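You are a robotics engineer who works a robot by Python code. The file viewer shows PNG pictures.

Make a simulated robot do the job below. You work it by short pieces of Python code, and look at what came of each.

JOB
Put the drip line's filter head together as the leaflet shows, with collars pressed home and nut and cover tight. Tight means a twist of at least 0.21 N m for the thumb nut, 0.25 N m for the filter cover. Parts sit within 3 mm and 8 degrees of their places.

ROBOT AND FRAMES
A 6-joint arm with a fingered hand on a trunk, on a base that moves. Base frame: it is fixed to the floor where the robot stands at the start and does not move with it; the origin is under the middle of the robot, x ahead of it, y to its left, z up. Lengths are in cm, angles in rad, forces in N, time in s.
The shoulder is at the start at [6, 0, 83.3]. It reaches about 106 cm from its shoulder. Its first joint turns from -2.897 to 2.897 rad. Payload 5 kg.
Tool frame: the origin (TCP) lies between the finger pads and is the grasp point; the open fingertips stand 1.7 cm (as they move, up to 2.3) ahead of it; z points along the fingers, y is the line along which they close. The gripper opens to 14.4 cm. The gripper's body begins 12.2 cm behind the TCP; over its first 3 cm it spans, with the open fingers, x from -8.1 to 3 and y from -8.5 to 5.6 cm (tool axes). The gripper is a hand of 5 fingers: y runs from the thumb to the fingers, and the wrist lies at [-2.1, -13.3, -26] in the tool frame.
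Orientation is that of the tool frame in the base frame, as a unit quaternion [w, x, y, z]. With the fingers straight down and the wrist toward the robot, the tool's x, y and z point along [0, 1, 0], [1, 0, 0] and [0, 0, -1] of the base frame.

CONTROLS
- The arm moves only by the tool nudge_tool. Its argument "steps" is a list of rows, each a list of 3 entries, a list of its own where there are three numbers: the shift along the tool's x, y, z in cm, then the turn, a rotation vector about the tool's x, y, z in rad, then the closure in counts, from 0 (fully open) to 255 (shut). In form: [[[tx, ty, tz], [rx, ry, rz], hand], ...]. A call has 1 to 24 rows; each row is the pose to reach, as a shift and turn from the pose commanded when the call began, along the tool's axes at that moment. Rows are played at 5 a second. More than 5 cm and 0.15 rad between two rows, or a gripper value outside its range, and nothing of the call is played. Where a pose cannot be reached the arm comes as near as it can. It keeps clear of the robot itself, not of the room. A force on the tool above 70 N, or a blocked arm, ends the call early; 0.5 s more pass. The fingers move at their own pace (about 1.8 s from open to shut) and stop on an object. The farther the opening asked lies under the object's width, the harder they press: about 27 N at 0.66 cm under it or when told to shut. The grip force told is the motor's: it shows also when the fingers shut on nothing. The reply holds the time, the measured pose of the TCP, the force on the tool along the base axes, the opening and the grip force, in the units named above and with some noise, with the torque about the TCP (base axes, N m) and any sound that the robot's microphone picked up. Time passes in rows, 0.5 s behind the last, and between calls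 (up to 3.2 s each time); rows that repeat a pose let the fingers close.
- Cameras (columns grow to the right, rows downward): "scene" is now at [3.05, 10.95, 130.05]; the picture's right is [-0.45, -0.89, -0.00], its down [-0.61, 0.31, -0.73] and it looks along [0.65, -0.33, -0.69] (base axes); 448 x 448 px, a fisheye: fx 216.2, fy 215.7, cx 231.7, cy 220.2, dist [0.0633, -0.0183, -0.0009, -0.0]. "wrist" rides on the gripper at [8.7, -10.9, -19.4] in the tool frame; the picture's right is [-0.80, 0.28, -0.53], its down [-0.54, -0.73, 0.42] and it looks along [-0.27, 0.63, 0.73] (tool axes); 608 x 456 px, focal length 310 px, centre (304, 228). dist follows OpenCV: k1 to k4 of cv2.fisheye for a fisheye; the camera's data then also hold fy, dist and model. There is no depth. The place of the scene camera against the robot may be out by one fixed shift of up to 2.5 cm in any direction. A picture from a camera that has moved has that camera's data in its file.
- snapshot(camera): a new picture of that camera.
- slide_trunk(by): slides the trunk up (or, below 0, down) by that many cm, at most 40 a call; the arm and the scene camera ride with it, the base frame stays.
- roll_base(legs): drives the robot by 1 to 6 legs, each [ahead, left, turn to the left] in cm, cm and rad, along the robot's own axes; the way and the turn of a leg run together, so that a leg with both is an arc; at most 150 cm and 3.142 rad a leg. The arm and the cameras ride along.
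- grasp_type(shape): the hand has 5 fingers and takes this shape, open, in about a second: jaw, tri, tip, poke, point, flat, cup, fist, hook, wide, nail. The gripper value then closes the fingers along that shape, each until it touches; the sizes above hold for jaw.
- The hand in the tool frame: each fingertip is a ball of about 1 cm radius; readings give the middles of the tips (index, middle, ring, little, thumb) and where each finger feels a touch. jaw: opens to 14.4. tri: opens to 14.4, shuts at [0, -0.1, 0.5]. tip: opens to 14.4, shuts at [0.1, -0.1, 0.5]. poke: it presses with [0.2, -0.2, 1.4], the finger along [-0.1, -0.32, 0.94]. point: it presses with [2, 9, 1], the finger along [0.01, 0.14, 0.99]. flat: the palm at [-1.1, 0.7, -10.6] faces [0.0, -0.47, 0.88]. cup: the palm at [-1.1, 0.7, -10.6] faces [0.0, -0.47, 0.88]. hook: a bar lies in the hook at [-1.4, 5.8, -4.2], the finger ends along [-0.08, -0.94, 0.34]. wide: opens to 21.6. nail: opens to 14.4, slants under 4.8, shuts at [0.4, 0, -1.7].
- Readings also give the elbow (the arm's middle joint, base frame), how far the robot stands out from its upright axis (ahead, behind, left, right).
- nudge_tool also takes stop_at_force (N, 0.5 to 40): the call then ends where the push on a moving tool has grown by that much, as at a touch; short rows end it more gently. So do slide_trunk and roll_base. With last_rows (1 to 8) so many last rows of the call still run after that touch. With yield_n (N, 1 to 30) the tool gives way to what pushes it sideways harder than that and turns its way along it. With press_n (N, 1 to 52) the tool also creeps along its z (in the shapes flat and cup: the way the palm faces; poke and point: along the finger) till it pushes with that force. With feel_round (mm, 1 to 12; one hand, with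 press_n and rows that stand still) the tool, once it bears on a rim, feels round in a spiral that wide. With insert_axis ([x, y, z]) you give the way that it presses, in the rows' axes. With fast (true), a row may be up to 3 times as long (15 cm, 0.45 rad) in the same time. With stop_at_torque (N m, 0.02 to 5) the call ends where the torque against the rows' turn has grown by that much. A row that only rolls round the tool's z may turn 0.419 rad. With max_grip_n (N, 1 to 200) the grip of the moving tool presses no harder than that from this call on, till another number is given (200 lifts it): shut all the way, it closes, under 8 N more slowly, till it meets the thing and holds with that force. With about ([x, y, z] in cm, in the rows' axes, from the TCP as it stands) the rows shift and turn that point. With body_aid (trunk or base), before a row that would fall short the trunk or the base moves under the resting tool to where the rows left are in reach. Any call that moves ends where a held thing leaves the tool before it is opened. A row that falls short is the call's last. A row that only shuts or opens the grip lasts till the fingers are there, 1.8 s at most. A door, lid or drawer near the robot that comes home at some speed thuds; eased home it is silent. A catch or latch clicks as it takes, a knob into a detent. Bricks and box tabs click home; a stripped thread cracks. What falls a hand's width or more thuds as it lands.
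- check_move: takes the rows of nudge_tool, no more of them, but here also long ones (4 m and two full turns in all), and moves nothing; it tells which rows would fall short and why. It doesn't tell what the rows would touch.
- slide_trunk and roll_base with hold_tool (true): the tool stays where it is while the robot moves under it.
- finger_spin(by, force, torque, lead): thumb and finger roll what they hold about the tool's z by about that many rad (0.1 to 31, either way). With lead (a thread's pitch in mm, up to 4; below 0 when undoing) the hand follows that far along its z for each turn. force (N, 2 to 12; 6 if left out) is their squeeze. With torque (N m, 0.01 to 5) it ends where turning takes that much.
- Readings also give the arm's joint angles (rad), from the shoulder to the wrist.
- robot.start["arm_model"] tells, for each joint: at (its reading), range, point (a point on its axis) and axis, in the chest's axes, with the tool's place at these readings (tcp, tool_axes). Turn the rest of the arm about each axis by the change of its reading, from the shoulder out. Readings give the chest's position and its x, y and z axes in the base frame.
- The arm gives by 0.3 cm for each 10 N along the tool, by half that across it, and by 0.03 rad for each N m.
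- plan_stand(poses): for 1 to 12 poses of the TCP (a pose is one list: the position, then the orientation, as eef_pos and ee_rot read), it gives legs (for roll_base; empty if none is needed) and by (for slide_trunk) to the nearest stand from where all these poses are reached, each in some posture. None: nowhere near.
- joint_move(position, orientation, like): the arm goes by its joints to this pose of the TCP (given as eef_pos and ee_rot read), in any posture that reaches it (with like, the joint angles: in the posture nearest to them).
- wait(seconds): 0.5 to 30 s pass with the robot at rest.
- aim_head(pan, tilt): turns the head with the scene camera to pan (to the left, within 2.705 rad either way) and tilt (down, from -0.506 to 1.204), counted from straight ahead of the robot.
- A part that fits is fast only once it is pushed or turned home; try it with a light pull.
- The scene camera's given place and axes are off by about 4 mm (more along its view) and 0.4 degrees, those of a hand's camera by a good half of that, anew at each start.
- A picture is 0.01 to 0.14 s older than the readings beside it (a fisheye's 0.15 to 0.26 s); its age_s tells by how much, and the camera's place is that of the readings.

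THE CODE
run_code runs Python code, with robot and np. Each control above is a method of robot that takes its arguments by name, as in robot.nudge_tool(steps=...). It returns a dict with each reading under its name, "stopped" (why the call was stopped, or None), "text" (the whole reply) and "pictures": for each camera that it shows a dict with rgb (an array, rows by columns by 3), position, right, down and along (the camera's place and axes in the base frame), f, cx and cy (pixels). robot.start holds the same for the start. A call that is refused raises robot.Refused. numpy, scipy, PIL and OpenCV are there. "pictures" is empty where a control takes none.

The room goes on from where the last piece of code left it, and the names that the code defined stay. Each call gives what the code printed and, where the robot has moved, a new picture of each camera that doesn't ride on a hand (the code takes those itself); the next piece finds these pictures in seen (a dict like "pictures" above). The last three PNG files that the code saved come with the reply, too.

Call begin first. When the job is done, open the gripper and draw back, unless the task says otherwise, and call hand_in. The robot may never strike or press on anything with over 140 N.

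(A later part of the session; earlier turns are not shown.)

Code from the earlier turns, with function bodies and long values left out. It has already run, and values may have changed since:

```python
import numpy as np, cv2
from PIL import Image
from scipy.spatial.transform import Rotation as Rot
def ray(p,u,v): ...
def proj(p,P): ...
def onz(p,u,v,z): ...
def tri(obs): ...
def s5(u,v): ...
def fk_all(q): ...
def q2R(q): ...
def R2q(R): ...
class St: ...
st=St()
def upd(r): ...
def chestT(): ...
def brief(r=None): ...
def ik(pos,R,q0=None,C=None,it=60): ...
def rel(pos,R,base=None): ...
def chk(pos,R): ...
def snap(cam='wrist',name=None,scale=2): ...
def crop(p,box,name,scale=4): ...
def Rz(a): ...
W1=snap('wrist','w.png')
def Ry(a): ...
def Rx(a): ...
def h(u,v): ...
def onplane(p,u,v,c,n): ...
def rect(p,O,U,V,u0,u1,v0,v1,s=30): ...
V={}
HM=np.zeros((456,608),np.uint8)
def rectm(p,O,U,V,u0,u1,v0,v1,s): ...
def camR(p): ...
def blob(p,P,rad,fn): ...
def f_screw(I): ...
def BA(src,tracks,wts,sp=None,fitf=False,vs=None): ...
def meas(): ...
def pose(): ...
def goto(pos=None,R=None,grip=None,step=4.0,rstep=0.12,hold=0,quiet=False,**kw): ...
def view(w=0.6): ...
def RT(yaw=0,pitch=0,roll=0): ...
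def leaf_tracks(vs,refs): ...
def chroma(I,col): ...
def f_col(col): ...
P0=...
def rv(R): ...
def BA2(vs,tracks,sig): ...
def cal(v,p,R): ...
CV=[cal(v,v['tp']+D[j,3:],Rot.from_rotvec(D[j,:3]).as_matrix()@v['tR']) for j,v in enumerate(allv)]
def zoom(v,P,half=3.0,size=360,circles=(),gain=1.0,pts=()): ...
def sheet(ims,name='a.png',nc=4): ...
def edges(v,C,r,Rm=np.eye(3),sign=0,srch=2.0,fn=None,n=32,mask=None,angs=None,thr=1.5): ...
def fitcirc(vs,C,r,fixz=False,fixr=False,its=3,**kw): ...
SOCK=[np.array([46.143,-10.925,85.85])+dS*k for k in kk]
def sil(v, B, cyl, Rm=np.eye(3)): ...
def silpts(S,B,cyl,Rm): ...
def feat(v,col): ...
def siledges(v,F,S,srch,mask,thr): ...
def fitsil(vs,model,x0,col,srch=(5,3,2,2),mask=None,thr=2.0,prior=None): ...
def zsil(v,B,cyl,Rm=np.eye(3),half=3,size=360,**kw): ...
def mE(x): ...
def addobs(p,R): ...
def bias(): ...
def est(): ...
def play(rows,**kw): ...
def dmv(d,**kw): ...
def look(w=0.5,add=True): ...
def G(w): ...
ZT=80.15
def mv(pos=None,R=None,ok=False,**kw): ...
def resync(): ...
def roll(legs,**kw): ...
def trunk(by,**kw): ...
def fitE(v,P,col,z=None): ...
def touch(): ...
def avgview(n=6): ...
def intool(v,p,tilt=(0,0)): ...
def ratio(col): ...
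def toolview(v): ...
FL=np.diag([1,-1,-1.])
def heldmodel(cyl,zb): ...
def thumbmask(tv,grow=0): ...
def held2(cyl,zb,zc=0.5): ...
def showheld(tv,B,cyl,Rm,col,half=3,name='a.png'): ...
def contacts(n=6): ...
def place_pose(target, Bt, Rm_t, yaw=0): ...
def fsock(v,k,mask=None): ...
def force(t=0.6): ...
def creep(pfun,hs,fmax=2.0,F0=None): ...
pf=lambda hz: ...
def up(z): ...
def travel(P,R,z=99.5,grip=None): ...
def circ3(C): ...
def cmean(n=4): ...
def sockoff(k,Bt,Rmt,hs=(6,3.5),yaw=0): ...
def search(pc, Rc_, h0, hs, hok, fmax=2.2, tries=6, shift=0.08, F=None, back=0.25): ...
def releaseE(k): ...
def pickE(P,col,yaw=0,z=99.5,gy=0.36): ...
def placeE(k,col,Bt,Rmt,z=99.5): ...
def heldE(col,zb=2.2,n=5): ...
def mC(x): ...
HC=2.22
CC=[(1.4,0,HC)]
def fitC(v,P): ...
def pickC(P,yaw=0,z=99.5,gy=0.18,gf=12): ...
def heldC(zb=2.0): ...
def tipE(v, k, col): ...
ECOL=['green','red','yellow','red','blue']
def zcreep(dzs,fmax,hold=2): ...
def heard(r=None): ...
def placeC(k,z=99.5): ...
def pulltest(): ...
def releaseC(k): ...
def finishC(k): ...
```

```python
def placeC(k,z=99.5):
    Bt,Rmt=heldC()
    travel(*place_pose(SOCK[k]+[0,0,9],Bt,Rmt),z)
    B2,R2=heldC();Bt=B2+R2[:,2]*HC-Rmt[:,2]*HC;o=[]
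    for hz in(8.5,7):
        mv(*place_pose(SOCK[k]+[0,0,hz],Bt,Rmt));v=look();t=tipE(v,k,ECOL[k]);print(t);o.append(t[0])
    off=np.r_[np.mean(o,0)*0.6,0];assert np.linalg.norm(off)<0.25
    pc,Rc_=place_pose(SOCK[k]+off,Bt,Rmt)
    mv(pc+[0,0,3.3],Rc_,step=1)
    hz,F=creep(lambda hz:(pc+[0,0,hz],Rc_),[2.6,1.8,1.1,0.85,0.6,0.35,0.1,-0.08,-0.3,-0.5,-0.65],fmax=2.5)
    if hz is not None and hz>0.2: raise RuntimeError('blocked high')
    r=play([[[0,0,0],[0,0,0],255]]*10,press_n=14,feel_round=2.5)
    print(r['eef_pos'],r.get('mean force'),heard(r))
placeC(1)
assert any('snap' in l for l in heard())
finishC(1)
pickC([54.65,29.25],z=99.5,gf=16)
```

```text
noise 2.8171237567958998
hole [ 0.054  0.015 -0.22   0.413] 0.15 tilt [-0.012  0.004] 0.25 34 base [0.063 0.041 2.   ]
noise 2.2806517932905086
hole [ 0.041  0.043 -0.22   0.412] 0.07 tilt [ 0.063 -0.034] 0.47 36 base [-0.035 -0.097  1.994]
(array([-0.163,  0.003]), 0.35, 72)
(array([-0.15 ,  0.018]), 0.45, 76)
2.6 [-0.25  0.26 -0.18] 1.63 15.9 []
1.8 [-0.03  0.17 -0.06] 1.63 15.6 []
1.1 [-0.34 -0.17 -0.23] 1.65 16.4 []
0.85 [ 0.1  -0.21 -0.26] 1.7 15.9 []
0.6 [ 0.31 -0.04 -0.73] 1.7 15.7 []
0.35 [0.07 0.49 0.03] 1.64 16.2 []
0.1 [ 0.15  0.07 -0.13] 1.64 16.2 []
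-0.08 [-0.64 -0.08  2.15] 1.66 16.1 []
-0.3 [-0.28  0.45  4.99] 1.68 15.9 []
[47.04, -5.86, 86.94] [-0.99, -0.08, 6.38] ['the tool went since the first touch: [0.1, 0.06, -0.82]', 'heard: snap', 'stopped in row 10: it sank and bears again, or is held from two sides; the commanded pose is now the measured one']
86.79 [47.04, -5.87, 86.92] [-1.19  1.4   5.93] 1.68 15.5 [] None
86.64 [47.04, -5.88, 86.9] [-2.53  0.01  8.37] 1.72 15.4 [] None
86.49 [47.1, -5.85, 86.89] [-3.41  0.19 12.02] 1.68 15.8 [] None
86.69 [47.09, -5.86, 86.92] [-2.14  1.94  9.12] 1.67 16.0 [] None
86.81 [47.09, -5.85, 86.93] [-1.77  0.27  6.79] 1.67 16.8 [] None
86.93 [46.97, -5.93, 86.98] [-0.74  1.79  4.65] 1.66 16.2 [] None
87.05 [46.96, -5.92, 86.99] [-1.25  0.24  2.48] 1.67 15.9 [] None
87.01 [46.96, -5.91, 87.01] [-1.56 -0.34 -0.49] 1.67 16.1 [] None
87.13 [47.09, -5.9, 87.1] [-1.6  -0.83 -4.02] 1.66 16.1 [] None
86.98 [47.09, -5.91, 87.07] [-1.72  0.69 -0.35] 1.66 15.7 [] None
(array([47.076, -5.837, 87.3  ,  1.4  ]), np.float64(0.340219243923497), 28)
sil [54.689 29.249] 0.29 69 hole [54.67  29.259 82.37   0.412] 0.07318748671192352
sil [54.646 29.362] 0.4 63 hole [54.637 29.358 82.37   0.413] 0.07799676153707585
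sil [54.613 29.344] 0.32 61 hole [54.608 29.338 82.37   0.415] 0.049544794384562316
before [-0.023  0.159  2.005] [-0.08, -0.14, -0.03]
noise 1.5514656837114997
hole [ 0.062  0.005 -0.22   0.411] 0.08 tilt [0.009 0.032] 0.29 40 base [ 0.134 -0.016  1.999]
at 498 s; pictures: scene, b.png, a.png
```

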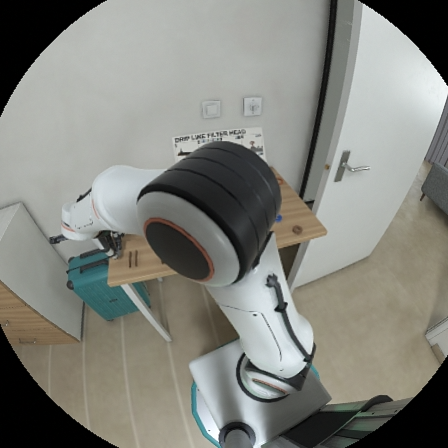

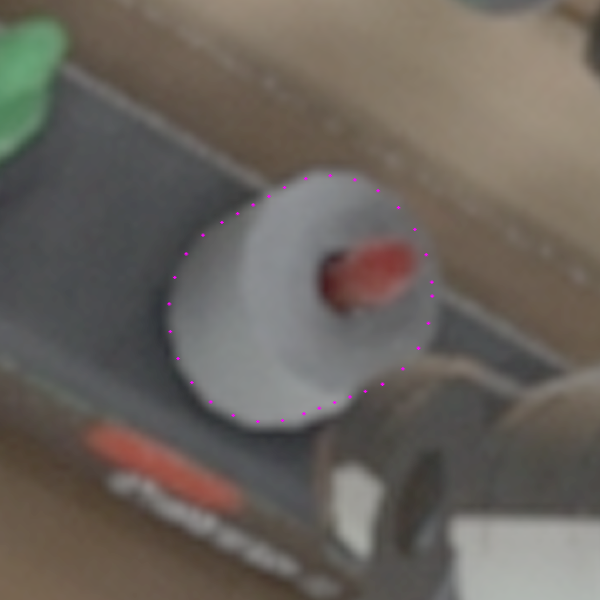

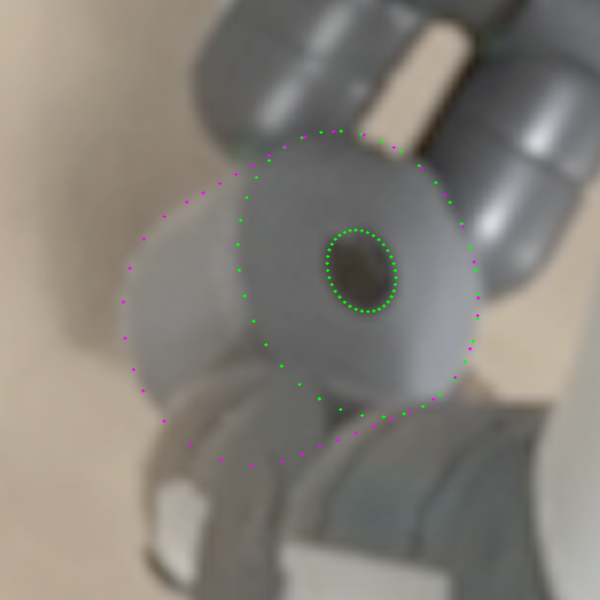

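```python
placeC(0)
assert any('snap' in l for l in heard())
finishC(0)
travel([44,-14,99],RT(25),99,grip=120);vA=look()
Image.fromarray(vA['rgb']).resize((1216,912)).save('a.png')
def mD(x): return np.array([x[0],x[1],ZT]),[(x[2],0,x[3])],np.eye(3)
DI={}
for k,(P,c) in P0.items():
    DI[k]=fitsil(CV,mD,[P[0],P[1],1.8,0.85],c,mask=HM,srch=(5,4,3,2,2));print(k,DI[k])
ORP=onz(V['a'],*h(636,307),80.4);NUTP=onz(V['c'],*h(551,117),80.8);PLP=onz(V['c'],*h(561,285),80.5);CVP=onz(V['c'],*h(556,415),80.4);print(ORP,NUTP,PLP,CVP)
print('plate',fitsil(CV,mD,[PLP[0],PLP[1],1.8,0.5],'grey',mask=HM,srch=(5,4,3,2,2)))
print('nut',fitsil(CV,mD,[NUTP[0],NUTP[1],1.2,1.1],'brass',mask=HM,srch=(5,4,3,2,2)))
```

```text
noise 1.5516747884589777
hole [ 0.063  0.003 -0.22   0.411] 0.05 tilt [0.002 0.025] 0.27 38 base [ 0.118 -0.002  1.999]
noise 5.888926479082661
hole [ 0.292 -0.087 -0.22   0.4  ] 0.06 tilt [ 0.124 -0.017] 0.34 45 base [ 0.254 -0.362  1.983]
(array([-0.047, -0.001]), 0.34, 74)
(array([-0.042,  0.079]), 0.34, 76)
2.6 [-0.01 -0.19 -0.32] 1.74 11.3 []
1.8 [-0.09 -0.24 -0.1 ] 1.86 11.2 []
1.1 [-0.4  -0.09 -1.01] 1.86 10.8 []
0.85 [ 0.15 -0.18 -0.46] 1.86 11.4 []
0.6 [-0.42 -0.22 -0.29] 1.86 11.3 []
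0.35 [-0.12 -0.42 -0.47] 1.86 11.6 []
0.1 [ 0.75 -0.78  2.42] 1.87 15.7 []
[47.97, -0.96, 87.34] [0.27, -0.37, 6.03] ['the tool went since the first touch: [-0.01, 0.09, -0.74]', 'heard: snap', 'stopped in row 10: it sank and bears again, or is held from two sides; the commanded pose is now the measured one']
87.19 [47.98, -0.97, 87.32] [-1.82  1.64  6.19] 1.66 16.4 [] None
87.04 [47.99, -0.97, 87.3] [-1.86  1.42  9.88] 1.66 16.2 [] None
86.89 [47.86, -0.98, 87.31] [-2.52  1.64 11.6 ] 1.72 16.4 [] None
86.74 [47.87, -0.98, 87.29] [-2.82  1.44 12.98] 1.7 15.5 [] None
86.94 [47.87, -0.98, 87.31] [-1.94  1.58 10.4 ] 1.72 16.5 [] None
87.06 [47.86, -0.98, 87.33] [-1.56  2.02  8.28] 1.68 16.1 [] None
87.18 [47.87, -0.97, 87.34] [-2.67  2.67  6.68] 1.67 15.6 [] None
87.3 [47.87, -0.97, 87.35] [-2.95  3.68  4.07] 1.67 15.8 [] None
87.42 [48.0, -0.92, 87.38] [-0.22  2.5   1.7 ] 1.67 15.6 [] None
87.54 [48.01, -0.93, 87.4] [-2.09  3.54  0.31] 1.67 16.3 [] None
87.66 [48.0, -0.93, 87.42] [-1.97  3.74 -0.89] 1.65 16.5 [] None
87.78 [47.95, -0.98, 87.34] [-1.09  4.02 -3.27] 1.68 15.9 [] None
87.53 [47.96, -0.98, 87.3] [-2.34  3.38  1.63] 1.64 15.7 [] None
(array([47.957, -0.628, 87.3  ,  1.4  ]), np.float64(0.36547520078013956), 28)
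blueA (array([ 61.327, -31.285,   1.962,   0.79 ]), 0.2, 499)
blueB (array([ 46.989, -33.906,   1.995,   0.781]), 0.17, 616)
blueC (array([93.219, 19.862,  1.91 ,  0.911]), 0.19, 501)
yelA (array([ 57.622, -41.325,   1.946,   0.803]), 0.12, 255)
yelB (array([ 78.946, -51.213,   1.934,   0.893]), 0.25, 123)
red (array([90.249,  1.792,  1.951,  0.814]), 0.1, 632)
[ 69.939 -50.939  80.4  ] [91.501 10.615 80.8  ] [74.613  3.889 80.5  ] [62.243  0.342 80.4  ]
plate (array([74.337,  4.147,  1.917,  0.656]), 0.31, 896)
nut (array([91.309, 11.067,  1.177,  1.043]), 0.3, 628)
at 539 s; pictures: scene, b.png, a.png
```

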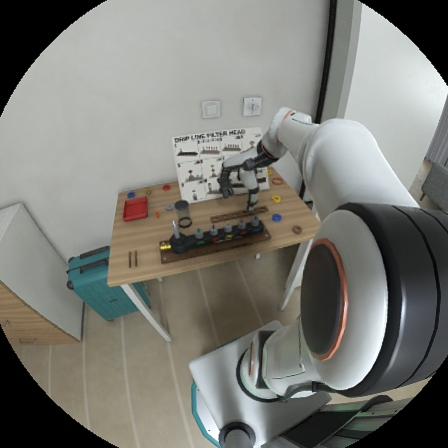

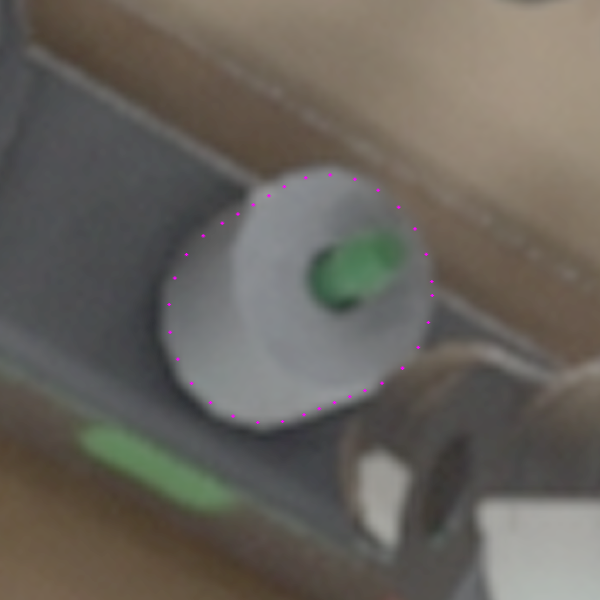

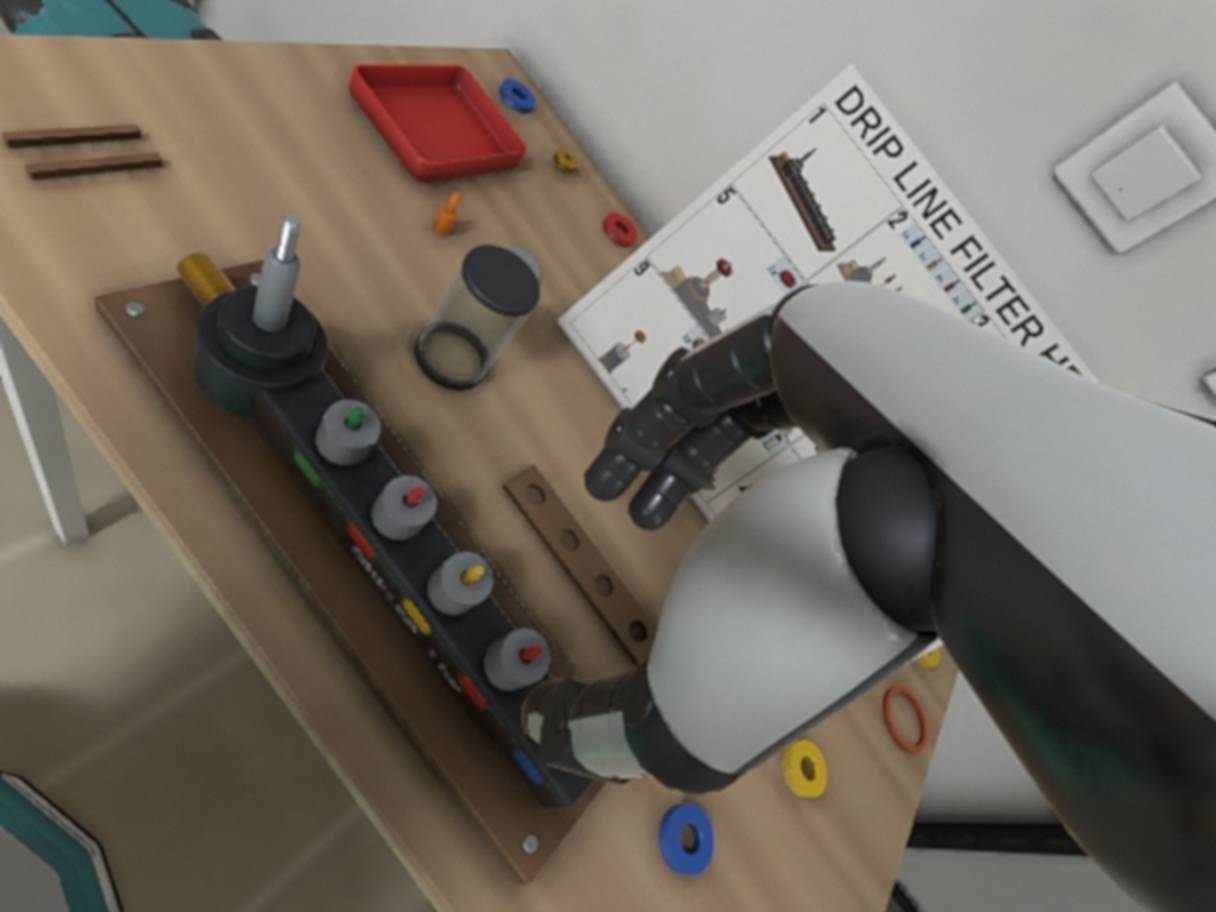

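```python
print('handle',tri([(W1,*h(845,705)),(V['a'],*h(935,678))]),tri([(W1,*h(925,780)),(V['a'],*h(1068,850))]))
print('table BR',onz(V['a'],*h(730,218),ZT),'FR',onz(V['a'],*h(465,778),ZT))
mv([52,-32,97],RT(0))
roll([[9,0,0]],hold_tool=True)
for P,yw in(([69.9,-50.9,81.6],0),([69.9,-50.9,81.6],-15),([78.9,-51.2,81.6],0),([78.9,-51.2,81.6],-15)): print(ik(P,RT(yw)))
mv([62,-46,95],RT(-10),grip=G(8));vO=[look()]
Image.fromarray(vO[0]['rgb']).resize((1216,912)).save('a.png')
```

```text
handle (array([ 44.947, -73.196,  93.65 ]), [0.6061622267574281, 0.6061622267574169]) (array([ 37.25 , -74.341, 101.562]), [0.10478739278283265, 0.10478739278283762])
table BR [ 85.194 -58.014  80.15 ] FR [ 31.456 -48.858  80.15 ]
[2.94, -0.19, 0.005] None [52.18, -32.12, 96.89]
(array([ 0.819,  0.843,  0.   ,  1.025,  0.279,  0.94 , -1.177]), 0.00120527526947791)
(array([ 0.778,  0.766,  0.   ,  1.155,  0.162,  0.735, -0.758]), 0.01533756308466195)
(array([ 0.735,  1.299,  0.   ,  0.205,  0.01 ,  1.289, -1.003]), 0.15974590424550608)
(array([ 0.696,  1.069,  0.   ,  0.625, -0.043,  0.967, -0.614]), 0.012029886087783758)
at 545 s; pictures: scene, a.png
```

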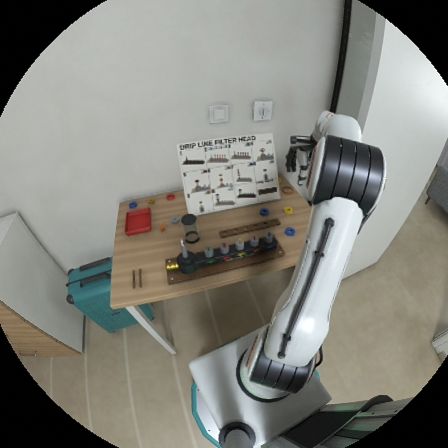

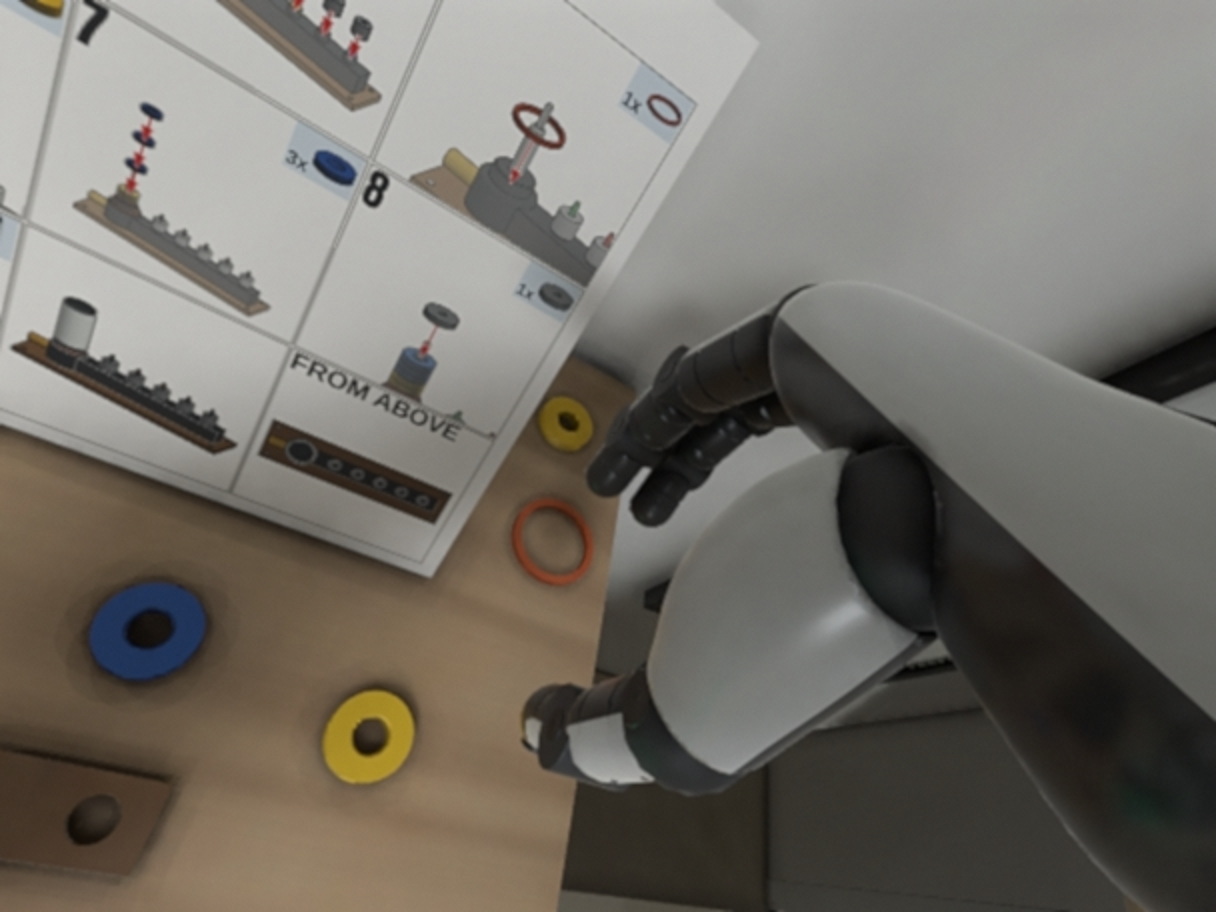

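```python
fo=lambda I:I[...,0]*0.75-I[...,1]*0.5-I[...,2]*0.5
def ringfit(vs,C,fixz=True,r=(2.3,2.85),mask=None,fn=fo):
    a=fitcirc(vs,np.array(C),r[0],fixz=fixz,sign=1,fn=fn,srch=3,mask=mask,its=4,n=48);b=fitcirc(vs,np.array(C),r[1],fixz=fixz,sign=-1,fn=fn,srch=3,mask=mask,its=4,n=48);return a,b
for P,yw in(([67,-50,88],-10),([68,-50.5,86],-25)):
    mv(P,RT(yw));vO.append(look())
for v in vO: print(ringfit([v],[69.8,-50.8,ZT+0.27]))
print(ringfit(vO+[CV[2],CV[12],vA],[69.8,-50.8,ZT+0.27],fixz=False))
sheet([zoom(v,[69.8,-50.8,80.4],4.5,600) for v in vO[1:]],'a.png',2)
```

```text
((array([ 69.81 , -50.909,  80.42 ,   2.303]), np.float64(0.27877103704414347), 50), (array([ 69.828, -50.929,  80.42 ,   2.973]), np.float64(0.22695339405137324), 50))
((array([ 69.782, -50.866,  80.42 ,   2.31 ]), np.float64(0.23524696219741137), 50), (array([ 69.787, -50.88 ,  80.42 ,   2.938]), np.float64(0.29539553088881776), 50))
((array([ 69.799, -50.89 ,  80.42 ,   2.313]), np.float64(0.2030443131378693), 50), (array([ 69.805, -50.914,  80.42 ,   2.94 ]), np.float64(0.28616054887876097), 50))
((array([ 69.824, -50.888,  80.366,   2.294]), np.float64(0.3284662776840295), 280), (array([ 69.853, -50.931,  80.33 ,   2.972]), np.float64(0.400944159356993), 276))
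at 548 s; pictures: scene, a.png
```

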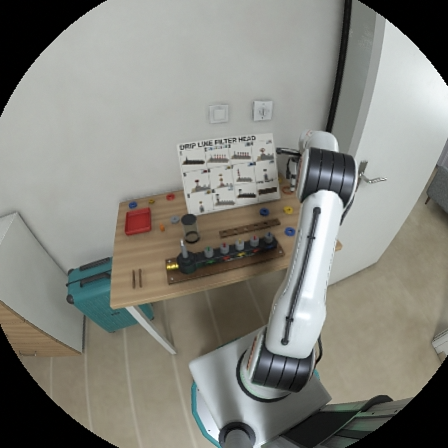

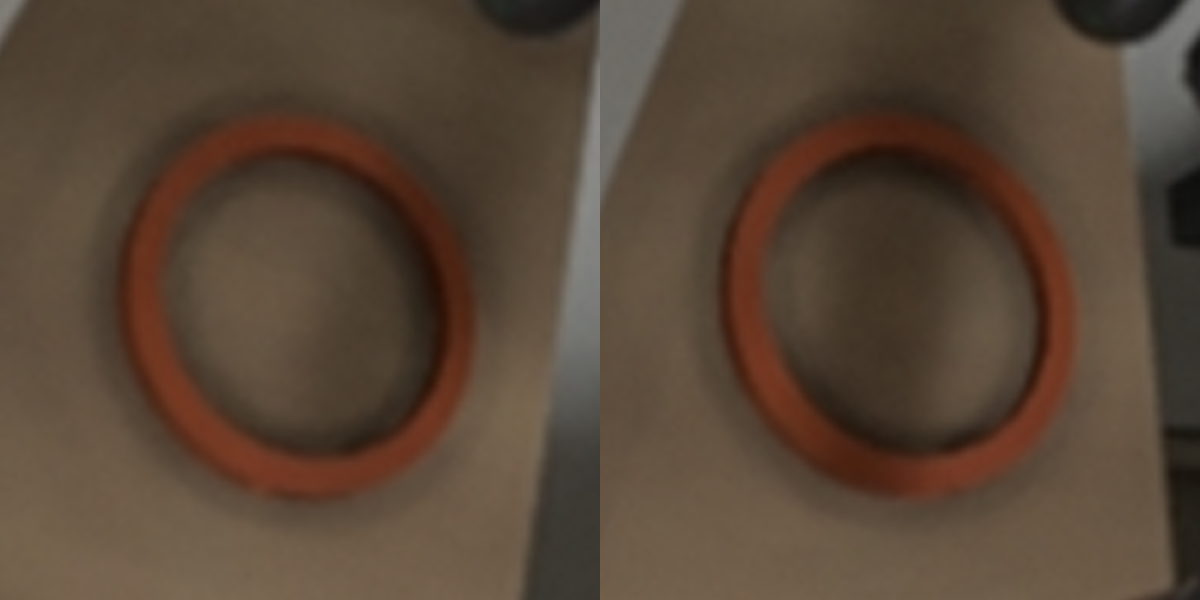

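```python
print(fitsil(vO,mD,[69.8,-50.9,2.88,0.4],fo,srch=(3,2,2)))
print(fitsil(vO+[CV[2],CV[12],vA],lambda x:(np.array([x[0],x[1],x[4]]),[(x[2],0,x[3])],np.eye(3)),[69.8,-50.9,2.88,0.4,ZT],fo,srch=(3,2,2)))
RC=[(2.88,0,0.42)]
R=RT(-15);P=np.array([69.8,-50.9,ZT])
mv(P+[0,0,4]-0.1*R[:,1],R,grip=G(7.0));mv(P+[0,0,2.0]-0.1*R[:,1],R,step=1);v=look()
x,m,n=fitsil([v],lambda x:(np.r_[x,ZT],RC,np.eye(3)),P[:2],fo,srch=(3,2,2),mask=thumbmask(toolview(v),2));print(x,m,n);P[:2]=x
print(creep(lambda hz:(P+[0,0,hz]-0.1*R[:,1],R),[1.7,1.6,1.5,1.4,1.3,1.2,1.1],fmax=2.0));print(st.r['text'])
v=look();sheet([zsil(v,P,RC,half=5.5,size=700,gain=1.6)],'a.png',1)
```

```text
(array([ 69.81 , -50.923,   2.879,   0.401]), 0.13, 353)
(array([ 69.818, -50.924,   2.874,   0.449,  80.107]), 0.19, 529)
[ 69.807 -50.913] 0.2 153
1.7 [0.17 0.07 0.12] 6.98 0.0 []
1.6 [0.75 0.19 0.31] 6.98 0.0 []
1.5 [0.23 0.29 0.16] 6.97 0.0 []
1.4 [0.   0.33 3.13] 6.97 0.0 []
(1.4, array([0.  , 0.33, 3.13]))
time: 554.4
eef_pos: [69.72, -50.76, 81.71]
ee_rot: [-0.001, 0.842, 0.539, 0.003]
ft_force: [0.1, 0.5, 3.0]
mean force: [-0.29, 0.24, 2.85]
ft_torque: [0.08, 0.15, 0.02]
gripper_width: 6.97
grasp_force: 0.0
shape: tri
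fingertips: [[1.18, 4.44, 0.5], [-1.23, 4.53, 0.41], [-3.48, -0.94, -7.98], [-5.22, -1.21, -8.83], [-0.03, -4.52, 0.38]]
touch: [-, -, -, -, [0.49, -5.11, 1.71]]
joint angles: [0.782, 0.754, 0.0, 1.171, 0.175, 0.733, -0.771]
elbow: [27.68, -18.95, 118.39]
joints allow a turn about the tool's z of: [1.571, -0.698]
trunk travel left (down, up): [-36.2, 22.8]
robot x, y, heading: [2.94, -0.19, 0.005]
stands out: [75.2, 31.9, 31.9, 60.3]
chest position: [3.1, -0.19, 95.17]
chest axes: [[1.0, -0.0001, -0.0011], [0.0001, 1.0, 0.001], [0.001, -0.001, 1.0]]
head pan, tilt: [-0.471, 0.756]
at 555 s; pictures: scene, a.png
```

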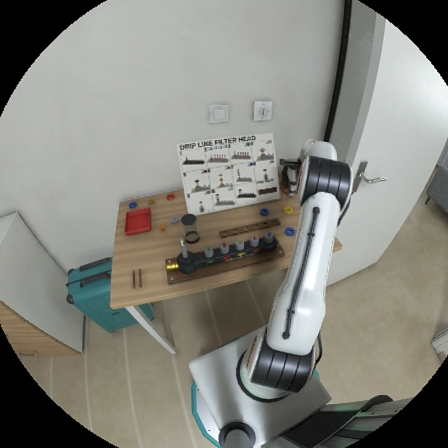

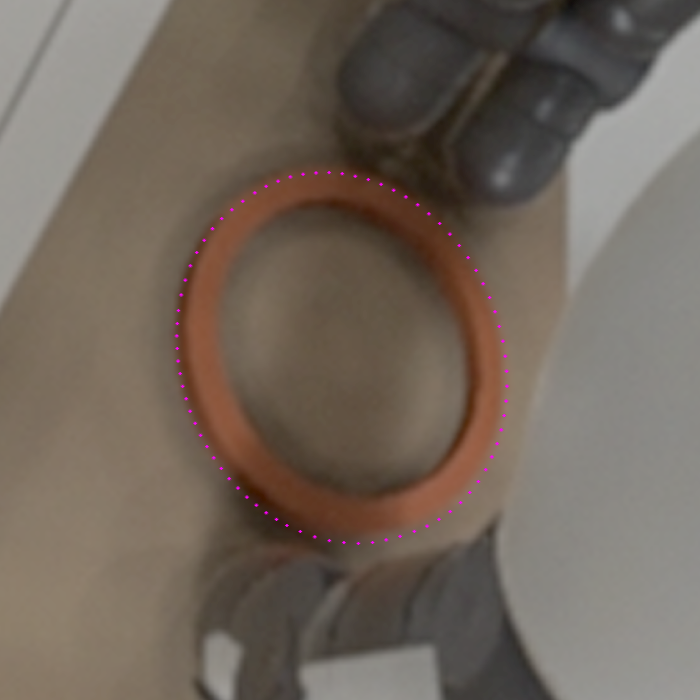

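```python
def rot_about(w,pt,**kw):
    p,R=pose();Rn=R@Rot.from_rotvec(w).as_matrix();pt=np.array(pt,float)
    return goto(p+R@pt-Rn@pt,Rn,quiet=True,**kw)
dmv([0,0,0.05],quiet=True)
for i in range(8):
    r=rot_about([0.01,0,0],[0,-5.1,1.7],hold=2);print(i+1,r['mean force'],r.get('touch'),r['fingertips'][:2])
    t=r.get('touch')
    if t and t[0] and t[1] or r['mean force'][2]>4.5: break
```

```text
1 [-0.34, -0.19, 3.13] [[1.83, 4.54, 1.73], None, None, None, None] [[1.21, 4.39, 0.63], [-1.23, 4.53, 0.41]]
2 [-0.68, 0.75, 3.98] [[1.83, 4.55, 1.68], None, None, None, None] [[1.21, 4.39, 0.63], [-1.23, 4.53, 0.41]]
3 [-1.4, 0.38, 4.65] [[1.81, 4.74, 1.68], [-1.82, 4.25, 1.71], None, None, None] [[1.19, 4.5, 0.63], [-1.23, 4.53, 0.41]]
at 558 s; pictures: scene
```

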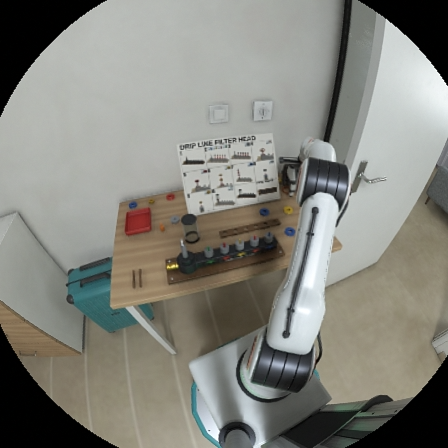

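```python
r=rot_about([-0.026,0,0],[0,-5.1,1.7],hold=2);print(r['mean force'],r.get('touch'))
r=play([[[0,0,0],[0,0,0],255]]*3,max_grip_n=4);print(r['text'])
v1=look()
mv(est()[0]+[0,0,1.0],step=0.4);v2=look();print(st.r['text'])
sheet([zsil(v1,P,RC,half=5.5,size=600,gain=1.6),zsil(v2,P+[0,0,1],RC,half=5.5,size=600,gain=1.6)],'a.png',2)
```

```text
[0.41, 0.2, 3.01] [None, [-1.78, 4.33, 1.67], None, None, None]
time: 560.5
eef_pos: [69.7, -50.86, 81.84]
ee_rot: [-0.001, 0.843, 0.537, 0.001]
ft_force: [1.1, -0.9, 3.3]
mean force: [0.99, -0.3, 2.61]
ft_torque: [0.0, -0.01, -0.03]
gripper_width: 4.22
grasp_force: 3.8
shape: tri
fingertips: [[1.25, 2.86, 0.51], [-1.3, 2.86, 0.6], [-3.49, -1.01, -8.37], [-5.09, -1.08, -9.16], [0.09, -3.46, 0.44]]
touch: [[1.02, 2.51, 1.28], [-0.83, 2.44, 1.32], -, -, [-0.03, -3.04, 1.36]]
joint angles: [0.782, 0.756, 0.0, 1.164, 0.161, 0.738, -0.757]
elbow: [28.15, -19.11, 118.26]
joints allow a turn about the tool's z of: [1.571, -0.698]
trunk travel left (down, up): [-36.2, 22.8]
robot x, y, heading: [2.94, -0.19, 0.005]
stands out: [74.1, 31.9, 31.9, 60.3]
chest position: [3.1, -0.19, 95.17]
chest axes: [[1.0, -0.0001, -0.0011], [0.0001, 1.0, 0.001], [0.0011, -0.001, 1.0]]
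head pan, tilt: [-0.471, 0.756]
t 562.2 pos [69.63, -50.86, 82.27] rot [-0.003, 0.843, 0.537, 0.001] F [0.0, 0.8, -0.6] T [0.0, 0.02, -0.01] w 3.06 gf 0.1 q [0.78, 0.754, 0.0, 1.152, 0.148, 0.757, -0.752] stop stopped in row 3: the held thing left the tool; the commanded pose is now the measured one
Traceback (most recent call last):
  File "code58", line 5, in <module>
    mv(est()[0]+[0,0,1.0],step=0.4);v2=look();print(st.r['text'])
    ~~^^^^^^^^^^^^^^^^^^^^^^^^^^^^^
  File "code24", line 7, in mv
    if r['stopped'] and not ok: raise RuntimeError('stopped: '+r['text'])
                                ^^^^^^^^^^^^^^^^^^^^^^^^^^^^^^^^^^^^^^^^^
RuntimeError: stopped: time: 562.2
eef_pos: [69.63, -50.86, 82.27]
ee_rot: [-0.003, 0.843, 0.537, 0.001]
ft_force: [0.0, 0.8, -0.6]
ft_torque: [0.0, 0.02, -0.01]
gripper_width: 3.06
grasp_force: 0.1
shape: tri
fingertips: [[1.25, 2.26, 0.7], [-1.32, 2.27, 0.47], [-3.6, -1.03, -7.77], [-5.07, -1.25, -8.75], [-0.08, -2.86, 0.42]]
joint angles: [0.78, 0.754, 0.0, 1.152, 0.148, 0.757, -0.752]
elbow: [28.36, -18.96, 118.32]
joints allow a turn about the tool's z of: [1.571, -0.698]
trunk travel left (down, up): [-36.1, 22.9]
robot x, y, heading: [2.93, -0.19, 0.005]
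stands out: [73.7, 31.9, 31.9, 60.4]
chest position: [3.11, -0.2, 95.17]
chest axes: [[1.0, -0.0001, -0.0012], [0.0001, 1.0, 0.0011], [0.0012, -0.0011, 1.0]]
head pan, tilt: [-0.471, 0.756]
stopped in row 3: the held thing left the tool; the commanded pose is now the measured one
at 562 s; pictures: scene
```

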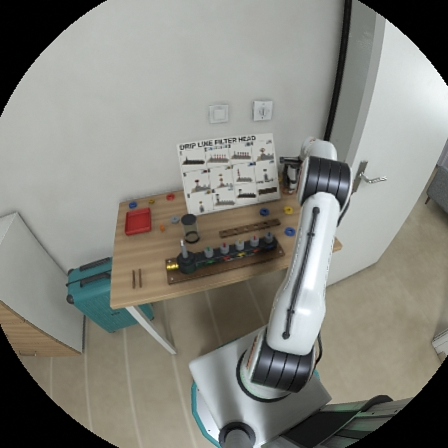

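```python
st.grip=G(3.1)
mv(est()[0]+[0,0,2.5],step=1);mv(grip=G(7),hold=2);v2=look()
print(fitsil([v2],lambda x:(np.r_[x,ZT],RC,np.eye(3)),P[:2],fo,srch=(5,3,2,2),mask=thumbmask(toolview(v2),2)))
sheet([zsil(v1,P,RC,half=5.5,size=700,gain=1.6),zsil(v2,P,RC,half=5.5,size=700,gain=1.6)],'a.png',2)
```

```text
(array([ 69.439, -50.555]), 0.1, 127)
at 566 s; pictures: scene, a.png
```

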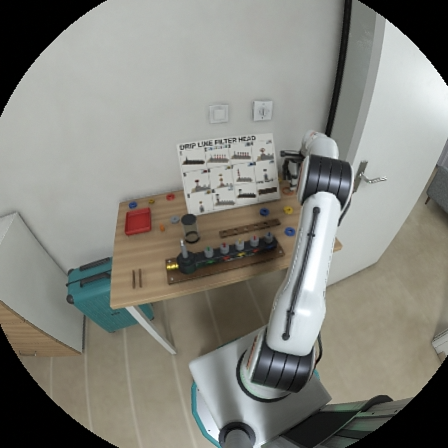

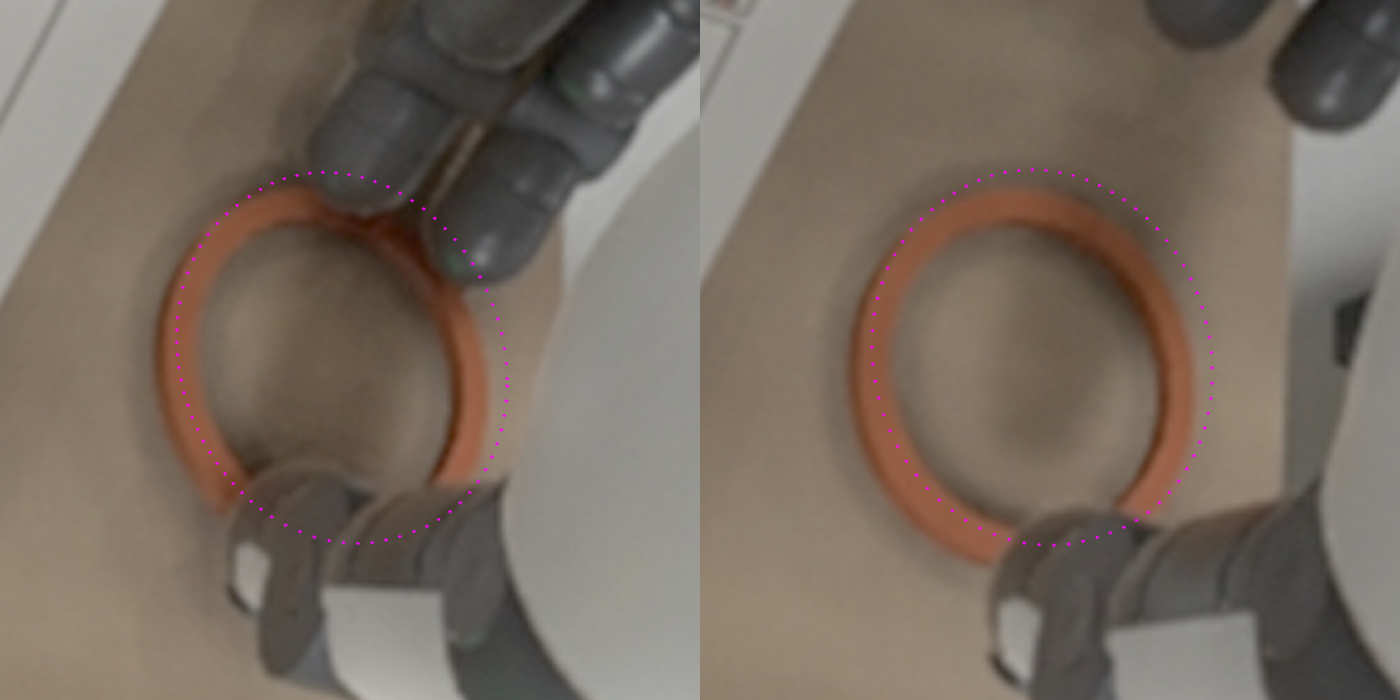

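```python
R=RT(-15);P=np.array([69.44,-50.555,ZT])
def fitR(v,P): return fitsil([v],lambda x:(np.r_[x,ZT],RC,np.eye(3)),P[:2],fo,srch=(5,3,2,2),mask=thumbmask(toolview(v),2))
mv(P+[0,0,3.0]+0.26*R[:,1],R,grip=G(4.3),hold=2);v=look();x,m,n=fitR(v,P);print(x,m,n,st.r['fingertips']);P[:2]=x
pf=lambda hz:(P+[0,0,hz]+0.26*R[:,1],R)
F0=force()
for hz in[2.2,1.95,1.85,1.78,1.71,1.64,1.57,1.5]:
    r=mv(*pf(hz),hold=3);print(hz,np.array(r['mean force'])-F0,r.get('touch'))
    if r['mean force'][2]-F0[2]>1.0: break
v1=look();print(st.r['fingertips']);sheet([zsil(v1,P,RC,half=5.5,size=700,gain=1.6)],'a.png',1)
```

```text
[ 69.435 -50.576] 0.14 120 [[1.2, 3.18, 0.56], [-1.22, 3.12, 0.59], [-3.53, -0.95, -7.91], [-5.07, -1.25, -8.75], [-0.01, -3.19, 0.42]]
2.2 [-0.41  0.23 -0.46] None
1.95 [-0.7   0.06 -0.21] None
1.85 [-0.35  0.25 -0.07] None
1.78 [-0.32  0.21  1.68] [None, None, None, None, [-0.08, -3.05, 1.36]]
[[1.2, 3.18, 0.56], [-1.22, 3.12, 0.59], [-3.53, -0.95, -7.91], [-5.07, -1.25, -8.75], [-0.04, -3.37, 0.37]]
at 573 s; pictures: scene, a.png
```

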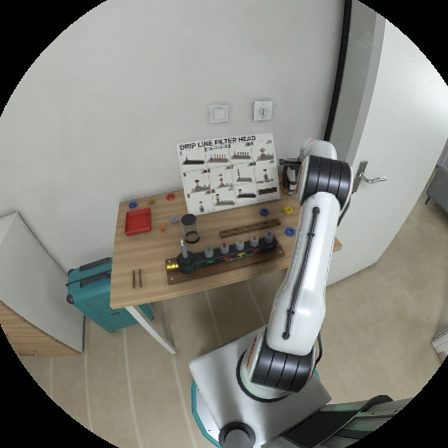

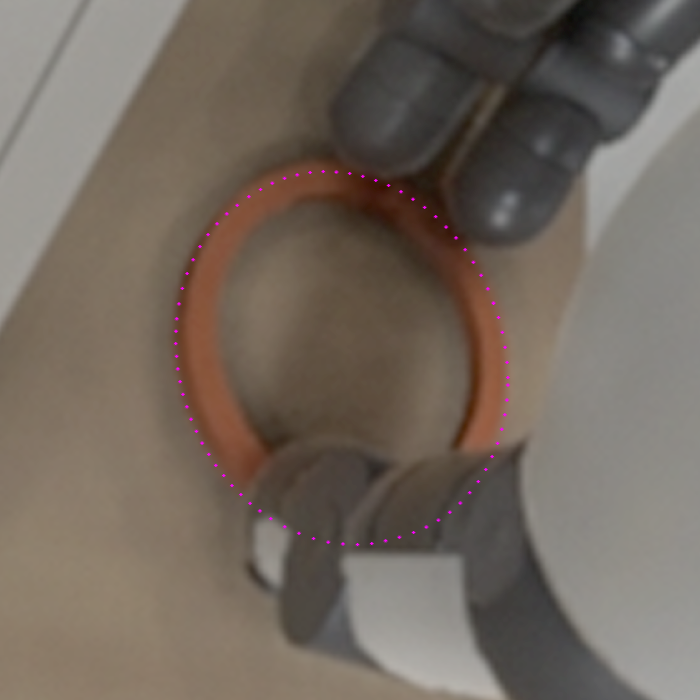

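```python
for w in(3.9,3.5,3.1,2.7):
    r=play([[[0,0,0],[0,0,0],G(w)]]*4,max_grip_n=6);print(w,r['gripper_width'],r['grasp_force'],r.get('mean force'),[r['fingertips'][i] for i in(0,1,4)],r.get('touch'))
    if r['grasp_force']>5: break
v1=look();sheet([zsil(v1,P,RC,half=5.5,size=700,gain=1.6)],'a.png',1)
```

```text
3.9 3.96 0.1 [0.01, -0.04, 2.22] [[1.14, 2.99, 0.6], [-1.25, 2.93, 0.63], [-0.02, -3.02, 0.38]] [None, None, None, None, [0.0, -2.98, 1.47]]
3.5 3.73 6.2 [-0.46, 0.34, 2.85] [[1.25, 2.54, 0.47], [-1.12, 2.93, 0.6], [0.01, -2.83, 0.43]] [None, [-0.65, 2.61, 1.76], None, None, [-0.36, -2.92, 1.41]]
at 576 s; pictures: scene, a.png
```

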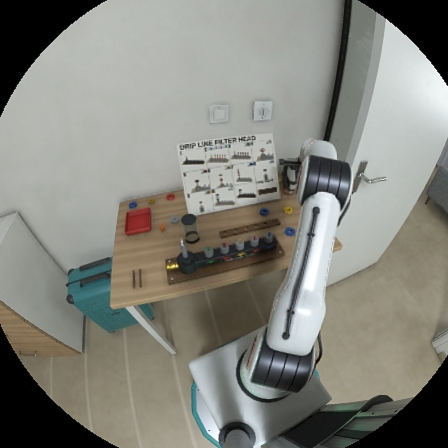

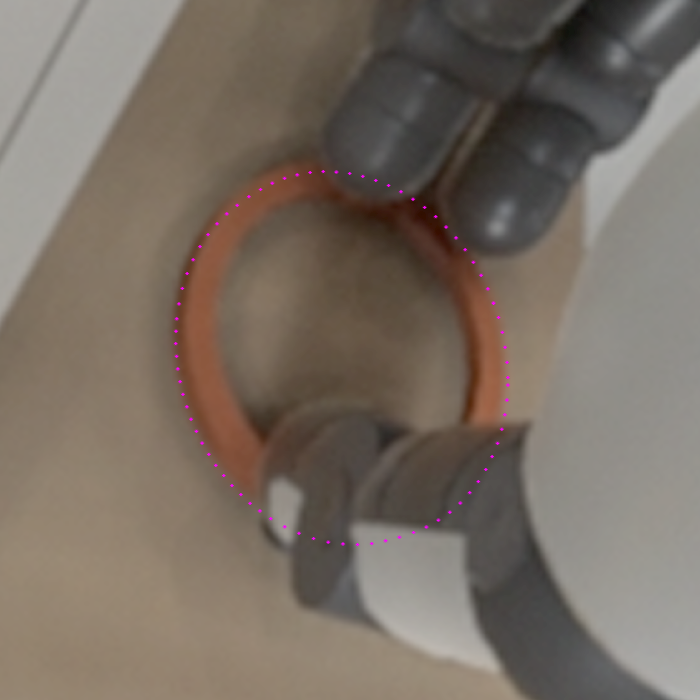

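```python
def rep(r=None):
    r=r or st.r
    print(round(est()[0][2],2),'w',r['gripper_width'],'gf',r['grasp_force'],r.get('mean force'),[r['fingertips'][i] for i in(0,1,4)],None if not r.get('touch') else [r['touch'][i] for i in(0,1,4)],r['stopped'])
r=play([[[0,0,0],[0,0,0],G(2.4)]]*5,max_grip_n=6);rep()
for dz in(0.04,0.04,0.04,0.05,0.1,0.2):
    r=dmv([0,0,dz],quiet=True,hold=5);rep()
    if r['stopped'] or r['grasp_force']<1: break
v1=look();sheet([zsil(v1,P+[0,0,0.35],RC,half=5.5,size=700,gain=1.6)],'a.png',1)
```

```text
81.94 w 3.73 gf 5.9 [-1.23, 0.35, 2.69] [[1.25, 2.54, 0.47], [-1.12, 2.93, 0.6], [0.01, -2.83, 0.43]] [None, [-0.64, 2.63, 1.68], [-0.48, -2.89, 1.5]] None
81.97 w 3.73 gf 6.2 [-0.95, 0.88, 1.88] [[1.25, 2.54, 0.47], [-1.12, 2.93, 0.6], [0.01, -2.83, 0.43]] [None, [-0.66, 2.67, 1.7], [-0.39, -2.94, 1.52]] None
82.0 w 3.73 gf 6.2 [-0.9, 0.33, 1.85] [[1.25, 2.54, 0.47], [-1.12, 2.93, 0.6], [0.01, -2.83, 0.43]] [None, [-0.57, 2.63, 1.71], [-0.44, -2.83, 1.48]] None
82.05 w 3.73 gf 5.6 [0.04, 0.14, 0.38] [[1.25, 2.54, 0.47], [-1.12, 2.93, 0.6], [0.03, -2.66, 0.33]] [None, [-0.59, 2.72, 1.71], [-0.53, -2.87, 1.67]] None
82.09 w 3.73 gf 6.2 [0.01, -0.03, -0.25] [[1.25, 2.54, 0.47], [-1.12, 2.93, 0.6], [0.03, -2.66, 0.33]] [None, [-0.57, 2.69, 1.71], [-0.49, -2.96, 1.65]] None
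82.19 w 3.73 gf 5.8 [0.03, -0.13, -0.13] [[1.25, 2.54, 0.47], [-1.12, 2.93, 0.6], [0.03, -2.66, 0.33]] [None, [-0.61, 2.65, 1.75], [-0.63, -2.9, 1.61]] None
82.38 w 3.73 gf 5.9 [-0.08, 0.02, -0.1] [[1.25, 2.54, 0.47], [-1.12, 2.93, 0.6], [0.03, -2.66, 0.33]] [None, [-0.61, 2.69, 1.62], [-0.59, -2.9, 1.49]] None
at 585 s; pictures: scene, a.png
```

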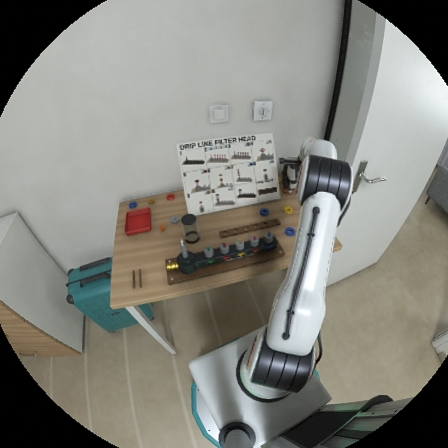

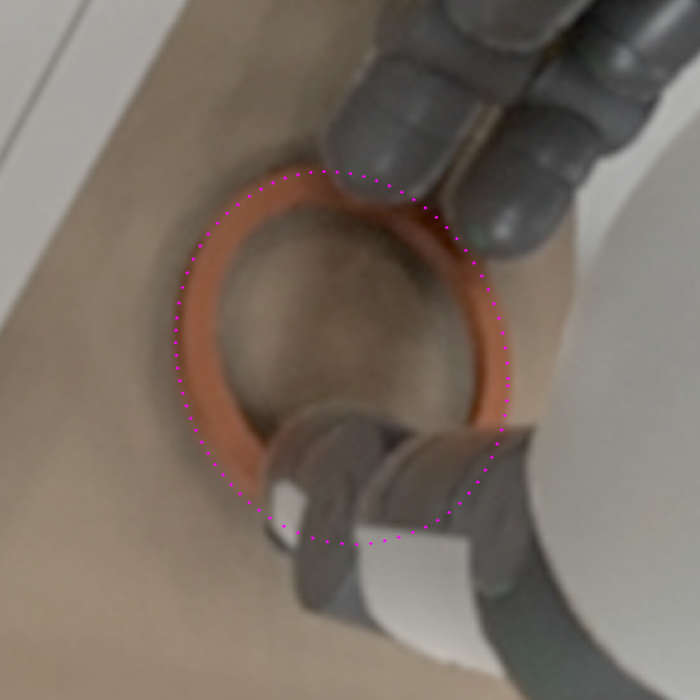

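```python
for dz in(0.5,1.0):
    r=dmv([0,0,dz],quiet=True,hold=3,step=0.2);rep()
    if r['stopped']: break
def heldR(x0=(0,-0.2,0,0,1.88),name='a.png',cyl=RC,fn=fo,half=5.0,prior=(1,1,3,3,8)):
    tv=toolview(avgview(3));m=thumbmask(tv,3)
    for t in tv['tips'][:2]:
        u=proj(tv,t);cv2.circle(m,tuple(u.astype(int)),15,1,-1)
    tv['mask']=m
    md=lambda x:(np.array([x[0],x[1],x[4]]),cyl,Rot.from_rotvec([x[2],x[3],0]).as_matrix()@FL)
    x,m,n=fitsil([tv],md,x0,fn,prior=prior,srch=(4,3,2,2));print(x,m,n)
    sheet([zsil(tv,*md(x),half=half,size=700,gain=1.6)],name,1);return x
xr=heldR()
```

```text
82.87 w 3.73 gf 6.3 [-0.11, 0.24, 0.2] [[1.25, 2.54, 0.47], [-1.12, 2.93, 0.6], [0.03, -2.66, 0.33]] [None, [-0.6, 2.77, 1.72], [-0.62, -2.95, 1.64]] None
83.85 w 3.73 gf 6.0 [-0.36, 0.21, -0.09] [[1.25, 2.54, 0.47], [-1.12, 2.93, 0.6], [0.03, -2.66, 0.33]] [None, [-0.57, 2.73, 1.7], [-0.68, -2.83, 1.55]] None
noise 2.357709543958425
[ 0.14  -0.221 -0.012 -0.023  1.687] 0.07 88
at 589 s; pictures: scene, a.png
```

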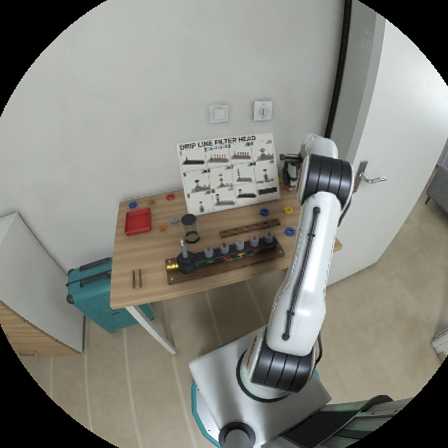

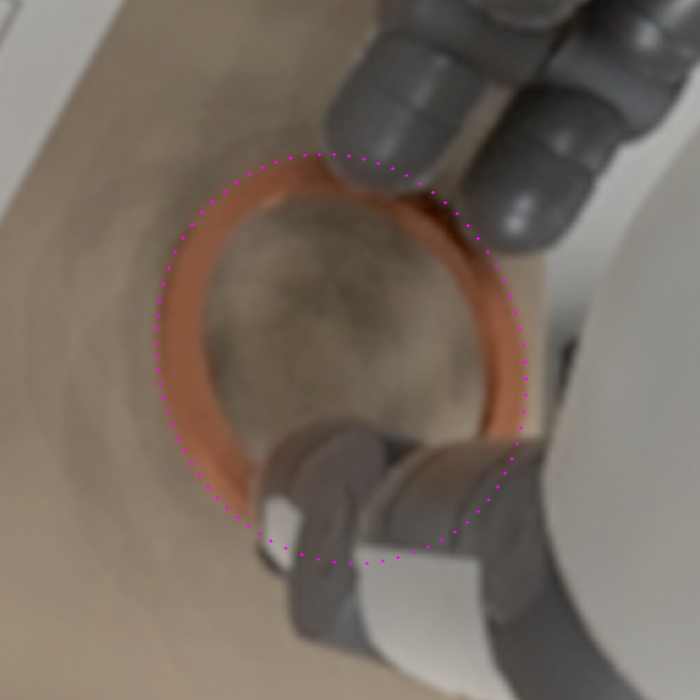

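```python
mv([57.5,-48,85],step=1.2);rep()
mv([55,-32,92],RT(0),step=1.5,rstep=0.04);rep()
roll([[-8,0,0]],hold_tool=True);rep()
mv([54,-10,97.5],step=1.5);rep()
xr=heldR(xr)
```

```text
84.99 w 3.73 gf 6.4 None [[1.25, 2.54, 0.47], [-1.12, 2.93, 0.6], [0.03, -2.66, 0.33]] [None, [-0.63, 2.69, 1.74], [-0.66, -2.92, 1.6]] None
92.0 w 3.73 gf 5.9 None [[1.25, 2.54, 0.47], [-1.12, 2.93, 0.6], [0.03, -2.66, 0.33]] [None, [-0.5, 2.68, 1.71], [-0.62, -2.93, 1.53]] None
[-4.99, 0.2, -0.004] None [55.05, -31.95, 92.0]
92.0 w 3.73 gf 5.4 None [[1.25, 2.54, 0.47], [-1.12, 2.93, 0.6], [0.03, -2.66, 0.33]] [None, [-0.62, 2.76, 1.68], [-0.56, -2.97, 1.66]] None
97.51 w 3.73 gf 6.2 None [[1.25, 2.54, 0.47], [-1.12, 2.93, 0.6], [0.03, -2.66, 0.33]] [None, [-0.54, 2.72, 1.67], [-0.66, -2.95, 1.55]] None
noise 5.509984090796366
[ 0.151 -0.262 -0.017 -0.035  1.681] 0.11 89
at 601 s; pictures: scene, a.png
```

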